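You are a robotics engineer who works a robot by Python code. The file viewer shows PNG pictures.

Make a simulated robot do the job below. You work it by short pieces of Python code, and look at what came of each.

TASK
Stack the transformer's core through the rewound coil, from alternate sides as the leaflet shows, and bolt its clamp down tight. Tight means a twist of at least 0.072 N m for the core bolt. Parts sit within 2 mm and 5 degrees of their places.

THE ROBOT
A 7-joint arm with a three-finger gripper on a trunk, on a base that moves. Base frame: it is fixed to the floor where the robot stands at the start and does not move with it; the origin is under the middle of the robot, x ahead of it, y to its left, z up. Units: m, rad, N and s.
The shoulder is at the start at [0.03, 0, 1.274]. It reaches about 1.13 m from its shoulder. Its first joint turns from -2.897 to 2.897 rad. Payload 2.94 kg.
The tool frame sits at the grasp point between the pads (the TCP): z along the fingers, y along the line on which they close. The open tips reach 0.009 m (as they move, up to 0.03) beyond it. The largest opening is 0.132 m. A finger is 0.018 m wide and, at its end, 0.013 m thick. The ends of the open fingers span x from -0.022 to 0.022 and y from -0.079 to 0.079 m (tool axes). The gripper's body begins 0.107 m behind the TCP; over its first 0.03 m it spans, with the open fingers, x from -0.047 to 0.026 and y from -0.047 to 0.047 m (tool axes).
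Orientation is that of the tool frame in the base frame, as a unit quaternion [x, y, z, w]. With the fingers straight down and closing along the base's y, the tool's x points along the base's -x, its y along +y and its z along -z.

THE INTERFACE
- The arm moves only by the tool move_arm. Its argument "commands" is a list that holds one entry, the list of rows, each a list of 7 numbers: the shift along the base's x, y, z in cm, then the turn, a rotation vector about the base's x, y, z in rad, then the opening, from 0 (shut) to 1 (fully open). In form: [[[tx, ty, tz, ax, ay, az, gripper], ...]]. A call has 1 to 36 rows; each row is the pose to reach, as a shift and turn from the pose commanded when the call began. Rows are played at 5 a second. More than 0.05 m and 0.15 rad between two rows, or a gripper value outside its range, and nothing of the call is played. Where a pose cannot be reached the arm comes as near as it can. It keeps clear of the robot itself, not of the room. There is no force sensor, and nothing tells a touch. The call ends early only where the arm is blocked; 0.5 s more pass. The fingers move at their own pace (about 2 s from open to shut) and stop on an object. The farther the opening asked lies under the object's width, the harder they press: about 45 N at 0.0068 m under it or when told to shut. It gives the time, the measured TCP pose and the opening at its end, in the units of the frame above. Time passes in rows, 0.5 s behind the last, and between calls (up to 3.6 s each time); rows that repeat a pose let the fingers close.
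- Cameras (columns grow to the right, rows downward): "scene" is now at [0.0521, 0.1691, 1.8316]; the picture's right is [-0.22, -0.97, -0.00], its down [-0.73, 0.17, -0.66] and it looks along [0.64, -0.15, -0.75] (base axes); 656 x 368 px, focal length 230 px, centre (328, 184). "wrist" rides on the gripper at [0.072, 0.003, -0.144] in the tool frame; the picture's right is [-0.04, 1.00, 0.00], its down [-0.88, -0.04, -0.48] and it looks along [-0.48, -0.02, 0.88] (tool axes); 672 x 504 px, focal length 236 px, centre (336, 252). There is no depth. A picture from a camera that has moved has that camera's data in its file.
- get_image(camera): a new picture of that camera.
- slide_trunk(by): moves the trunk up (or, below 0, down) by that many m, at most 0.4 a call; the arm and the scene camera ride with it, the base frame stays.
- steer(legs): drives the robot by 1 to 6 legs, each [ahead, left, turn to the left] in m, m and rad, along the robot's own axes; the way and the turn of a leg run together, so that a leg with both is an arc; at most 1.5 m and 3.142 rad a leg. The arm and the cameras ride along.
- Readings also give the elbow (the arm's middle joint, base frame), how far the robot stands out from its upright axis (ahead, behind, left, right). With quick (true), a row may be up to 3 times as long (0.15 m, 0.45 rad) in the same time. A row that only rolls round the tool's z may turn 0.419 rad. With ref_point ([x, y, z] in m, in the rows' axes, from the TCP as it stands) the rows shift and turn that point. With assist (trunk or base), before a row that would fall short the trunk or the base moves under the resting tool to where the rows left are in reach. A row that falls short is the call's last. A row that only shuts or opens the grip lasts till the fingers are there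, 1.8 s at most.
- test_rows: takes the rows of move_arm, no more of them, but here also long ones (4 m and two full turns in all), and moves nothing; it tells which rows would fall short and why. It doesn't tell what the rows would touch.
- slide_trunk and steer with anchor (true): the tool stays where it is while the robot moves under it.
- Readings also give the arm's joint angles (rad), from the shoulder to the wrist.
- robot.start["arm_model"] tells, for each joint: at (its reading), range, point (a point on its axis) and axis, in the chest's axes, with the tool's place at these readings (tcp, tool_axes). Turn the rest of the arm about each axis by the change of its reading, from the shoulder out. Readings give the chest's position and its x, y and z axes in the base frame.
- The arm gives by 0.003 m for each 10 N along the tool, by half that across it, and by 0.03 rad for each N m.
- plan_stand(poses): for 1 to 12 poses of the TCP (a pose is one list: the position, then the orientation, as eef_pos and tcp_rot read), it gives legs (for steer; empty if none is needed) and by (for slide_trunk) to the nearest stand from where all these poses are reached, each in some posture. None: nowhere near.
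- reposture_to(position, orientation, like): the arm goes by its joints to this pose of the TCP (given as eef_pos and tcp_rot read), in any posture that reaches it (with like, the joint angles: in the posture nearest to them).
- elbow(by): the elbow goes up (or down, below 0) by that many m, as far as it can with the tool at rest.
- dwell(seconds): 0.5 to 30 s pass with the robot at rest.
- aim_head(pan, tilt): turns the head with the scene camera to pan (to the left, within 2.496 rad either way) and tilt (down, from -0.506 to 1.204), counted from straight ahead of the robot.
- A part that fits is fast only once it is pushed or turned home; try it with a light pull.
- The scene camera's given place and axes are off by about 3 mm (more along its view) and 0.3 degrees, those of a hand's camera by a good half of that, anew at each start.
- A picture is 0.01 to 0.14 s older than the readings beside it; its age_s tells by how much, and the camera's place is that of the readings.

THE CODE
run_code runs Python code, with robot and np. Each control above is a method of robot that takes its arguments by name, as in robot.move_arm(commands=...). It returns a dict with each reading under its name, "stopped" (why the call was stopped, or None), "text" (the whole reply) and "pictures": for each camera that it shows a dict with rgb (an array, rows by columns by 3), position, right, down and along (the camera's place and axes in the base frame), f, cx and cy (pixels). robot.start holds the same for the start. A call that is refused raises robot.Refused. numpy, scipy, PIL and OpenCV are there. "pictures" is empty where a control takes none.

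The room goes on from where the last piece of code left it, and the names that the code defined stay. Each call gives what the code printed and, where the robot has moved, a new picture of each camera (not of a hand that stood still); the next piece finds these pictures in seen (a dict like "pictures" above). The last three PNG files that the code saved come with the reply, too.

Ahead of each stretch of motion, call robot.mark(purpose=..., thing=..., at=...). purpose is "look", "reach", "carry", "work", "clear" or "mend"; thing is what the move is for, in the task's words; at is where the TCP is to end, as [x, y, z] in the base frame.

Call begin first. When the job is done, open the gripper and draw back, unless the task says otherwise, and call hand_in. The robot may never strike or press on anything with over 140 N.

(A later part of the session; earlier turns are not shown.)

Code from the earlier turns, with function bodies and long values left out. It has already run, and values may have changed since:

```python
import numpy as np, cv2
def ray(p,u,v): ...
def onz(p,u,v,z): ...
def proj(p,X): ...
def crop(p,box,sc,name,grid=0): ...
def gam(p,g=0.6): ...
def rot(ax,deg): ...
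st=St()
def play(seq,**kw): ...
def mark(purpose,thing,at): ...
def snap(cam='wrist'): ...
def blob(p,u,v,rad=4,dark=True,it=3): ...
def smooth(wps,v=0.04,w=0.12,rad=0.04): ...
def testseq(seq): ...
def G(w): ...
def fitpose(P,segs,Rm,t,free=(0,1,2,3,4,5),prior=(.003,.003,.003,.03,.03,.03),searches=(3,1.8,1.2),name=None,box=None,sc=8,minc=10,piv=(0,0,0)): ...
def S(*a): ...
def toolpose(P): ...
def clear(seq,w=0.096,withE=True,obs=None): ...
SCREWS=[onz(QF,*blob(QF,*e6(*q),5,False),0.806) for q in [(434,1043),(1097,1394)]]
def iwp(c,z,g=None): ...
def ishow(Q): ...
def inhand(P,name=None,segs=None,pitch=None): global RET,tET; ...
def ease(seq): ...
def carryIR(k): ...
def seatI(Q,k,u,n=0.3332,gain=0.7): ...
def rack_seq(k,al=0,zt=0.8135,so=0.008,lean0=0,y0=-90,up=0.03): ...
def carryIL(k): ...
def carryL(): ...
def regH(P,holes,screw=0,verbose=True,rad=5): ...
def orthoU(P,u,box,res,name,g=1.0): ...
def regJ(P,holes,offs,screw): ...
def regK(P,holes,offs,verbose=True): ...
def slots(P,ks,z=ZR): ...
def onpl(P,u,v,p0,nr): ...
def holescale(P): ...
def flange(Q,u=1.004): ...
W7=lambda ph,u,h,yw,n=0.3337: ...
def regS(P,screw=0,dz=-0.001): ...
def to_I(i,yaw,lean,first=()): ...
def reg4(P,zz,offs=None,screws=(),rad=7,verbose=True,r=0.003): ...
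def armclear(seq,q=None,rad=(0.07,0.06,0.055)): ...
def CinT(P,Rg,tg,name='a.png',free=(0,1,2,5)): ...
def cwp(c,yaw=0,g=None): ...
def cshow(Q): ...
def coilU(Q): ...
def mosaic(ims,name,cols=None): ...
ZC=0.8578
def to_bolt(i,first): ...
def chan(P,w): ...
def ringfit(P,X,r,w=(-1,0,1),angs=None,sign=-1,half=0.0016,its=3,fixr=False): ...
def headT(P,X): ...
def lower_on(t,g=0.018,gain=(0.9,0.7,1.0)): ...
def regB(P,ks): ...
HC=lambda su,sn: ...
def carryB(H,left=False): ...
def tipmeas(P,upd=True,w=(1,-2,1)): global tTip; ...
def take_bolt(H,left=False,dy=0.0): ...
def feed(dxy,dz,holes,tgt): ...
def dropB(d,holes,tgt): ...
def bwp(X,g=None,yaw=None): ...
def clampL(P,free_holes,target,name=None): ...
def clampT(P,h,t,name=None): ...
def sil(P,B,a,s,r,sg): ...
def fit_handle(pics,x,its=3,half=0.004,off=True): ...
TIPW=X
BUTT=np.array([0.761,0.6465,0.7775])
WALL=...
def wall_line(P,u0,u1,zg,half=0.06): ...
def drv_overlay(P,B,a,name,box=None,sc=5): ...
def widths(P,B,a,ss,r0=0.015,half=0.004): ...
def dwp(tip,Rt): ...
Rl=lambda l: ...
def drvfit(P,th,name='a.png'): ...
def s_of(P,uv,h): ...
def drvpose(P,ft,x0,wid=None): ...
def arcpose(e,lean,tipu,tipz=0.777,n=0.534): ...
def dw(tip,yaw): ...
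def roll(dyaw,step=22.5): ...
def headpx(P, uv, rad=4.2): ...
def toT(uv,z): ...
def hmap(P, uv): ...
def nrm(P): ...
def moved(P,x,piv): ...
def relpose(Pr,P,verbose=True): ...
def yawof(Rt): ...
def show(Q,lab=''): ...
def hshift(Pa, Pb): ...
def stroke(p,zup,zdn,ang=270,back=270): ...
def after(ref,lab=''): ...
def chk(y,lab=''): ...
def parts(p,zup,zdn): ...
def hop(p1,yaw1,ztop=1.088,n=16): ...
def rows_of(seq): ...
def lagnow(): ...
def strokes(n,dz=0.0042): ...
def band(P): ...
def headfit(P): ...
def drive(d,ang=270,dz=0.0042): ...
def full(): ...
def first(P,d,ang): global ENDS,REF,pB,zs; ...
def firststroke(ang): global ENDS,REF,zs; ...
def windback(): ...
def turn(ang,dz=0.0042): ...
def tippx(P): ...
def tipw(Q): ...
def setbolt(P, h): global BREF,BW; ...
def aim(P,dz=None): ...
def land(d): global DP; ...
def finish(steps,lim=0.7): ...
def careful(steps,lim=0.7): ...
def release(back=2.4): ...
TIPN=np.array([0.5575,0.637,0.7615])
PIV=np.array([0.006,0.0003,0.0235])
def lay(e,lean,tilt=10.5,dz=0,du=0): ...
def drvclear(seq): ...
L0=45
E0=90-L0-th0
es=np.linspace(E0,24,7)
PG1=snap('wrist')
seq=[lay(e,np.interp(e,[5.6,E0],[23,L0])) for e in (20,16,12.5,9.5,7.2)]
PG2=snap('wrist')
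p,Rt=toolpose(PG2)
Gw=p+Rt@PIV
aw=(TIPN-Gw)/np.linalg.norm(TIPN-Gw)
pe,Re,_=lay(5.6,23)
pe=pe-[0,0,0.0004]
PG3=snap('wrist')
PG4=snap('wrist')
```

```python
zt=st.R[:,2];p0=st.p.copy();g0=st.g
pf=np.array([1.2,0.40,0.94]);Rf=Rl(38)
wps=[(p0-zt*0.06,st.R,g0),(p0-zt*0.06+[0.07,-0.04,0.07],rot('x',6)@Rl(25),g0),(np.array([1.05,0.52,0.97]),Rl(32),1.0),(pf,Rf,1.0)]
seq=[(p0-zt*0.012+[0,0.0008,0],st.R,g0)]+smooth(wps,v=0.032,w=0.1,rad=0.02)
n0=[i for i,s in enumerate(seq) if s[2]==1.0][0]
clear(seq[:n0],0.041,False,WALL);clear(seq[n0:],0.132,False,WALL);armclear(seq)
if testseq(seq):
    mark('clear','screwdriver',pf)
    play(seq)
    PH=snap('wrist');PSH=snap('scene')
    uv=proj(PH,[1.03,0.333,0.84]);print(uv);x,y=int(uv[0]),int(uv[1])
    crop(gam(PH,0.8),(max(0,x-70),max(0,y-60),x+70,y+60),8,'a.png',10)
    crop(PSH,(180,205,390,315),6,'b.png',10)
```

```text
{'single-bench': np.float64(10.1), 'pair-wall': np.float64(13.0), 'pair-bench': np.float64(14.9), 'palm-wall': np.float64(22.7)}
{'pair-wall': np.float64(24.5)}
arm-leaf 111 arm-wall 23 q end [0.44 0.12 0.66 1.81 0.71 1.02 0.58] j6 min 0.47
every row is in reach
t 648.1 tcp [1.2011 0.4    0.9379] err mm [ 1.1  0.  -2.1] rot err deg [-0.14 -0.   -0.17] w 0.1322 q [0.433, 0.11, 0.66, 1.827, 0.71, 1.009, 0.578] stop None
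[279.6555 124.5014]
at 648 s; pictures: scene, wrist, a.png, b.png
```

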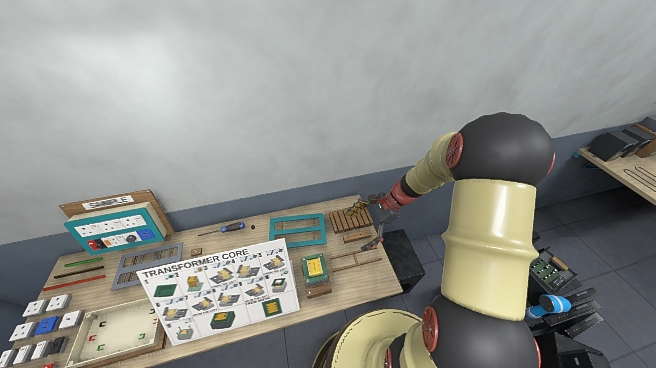

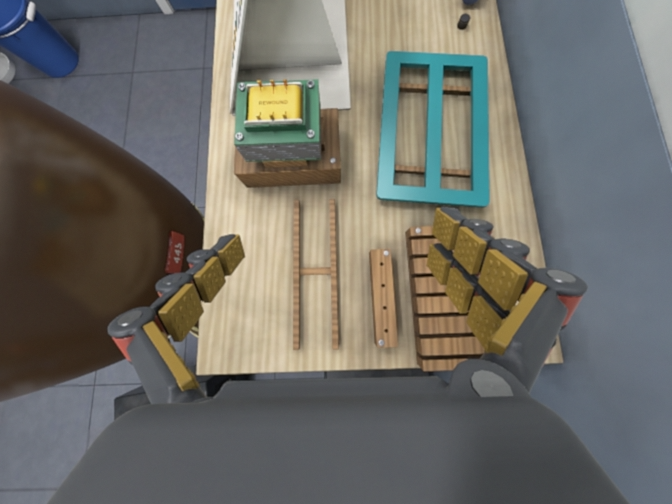

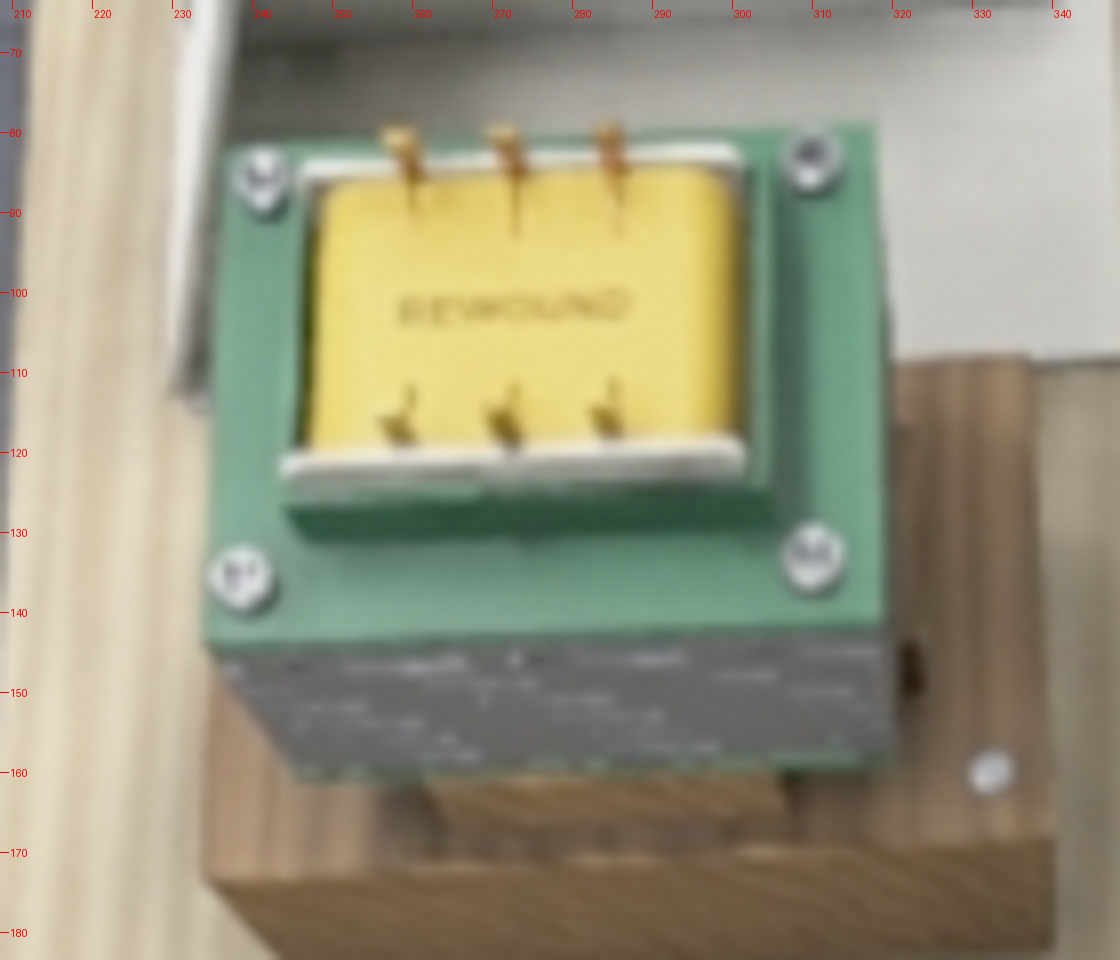

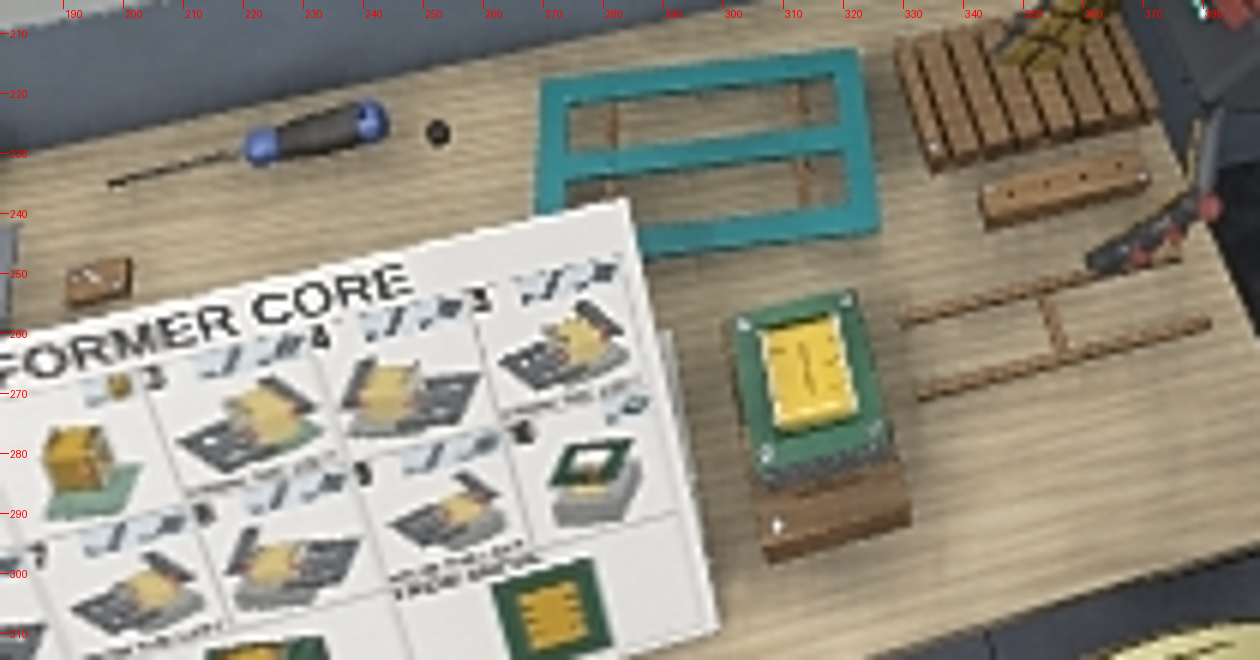

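```python
Qh=dict(PH);uv=blob(PH,332.3,160,4,False);Qh['position']=PH['position']+SCREWS[1]-onz(PH,*uv,0.806)
segs=[S(40,-44,0,40,44,0),S(-36,48,0,36,48,0),S(-36,-48,0,36,-48,0),S(-40,32,0,-40,46,0),S(-40,-46,0,-40,-30,0)]
Rw,cw=fitpose(Qh,segs,rot('z',0.5),np.array([1.0263,0.3332,ZC]),free=(0,1,5),searches=(3,1.8,1.2),minc=4,name='a.png',sc=8)
for (su,sn),px in {(-1,-1):(241,85.3),(-1,1):(309.7,82.7),(1,-1):(238.5,135),(1,1):(309.8,132.3)}.items():
    Hh=cw+Rw@np.array([su*.032,sn*.04,0]);o,d_=ray(Qh,*px)
    t=((Hh-o)[:2]@d_[:2])/(d_[:2]@d_[:2]);print((su,sn),'head top above plate mm %.1f'%((o+d_*t-Hh)[2]*1000))
print('driver butt',onz(PSH,243.8,224,0.7775),'tip',onz(PSH,197.3,235.2,0.767),'was',BUTT,TIPW)
```

```text
fit n 77 rms 0.33 med 0.20 d mm [-1.38  0.2   0.  ] deg [ 0.    0.   -1.49]
(-1, -1) head top above plate mm 4.3
(-1, 1) head top above plate mm 3.7
(1, -1) head top above plate mm 4.5
(1, 1) head top above plate mm 4.4
driver butt [0.7589 0.6439 0.7775] tip [0.5547 0.6449 0.767 ] was [0.761  0.6465 0.7775] [0.5552 0.6427 0.7669]
at 648 s; pictures: a.png
```

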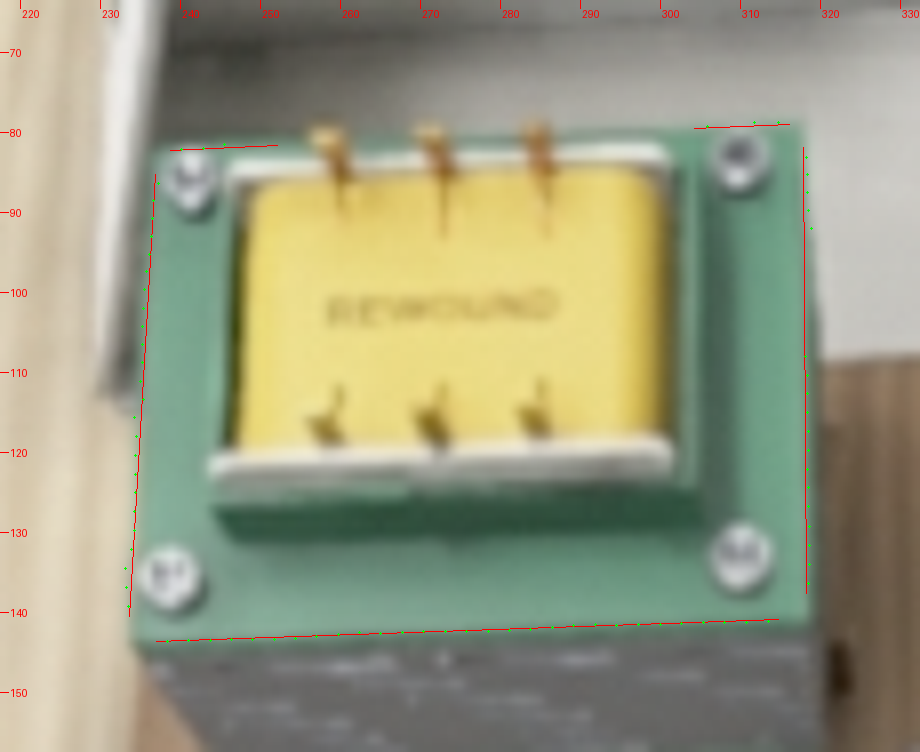

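Request:
hand_in()

```text
Handed in.
```

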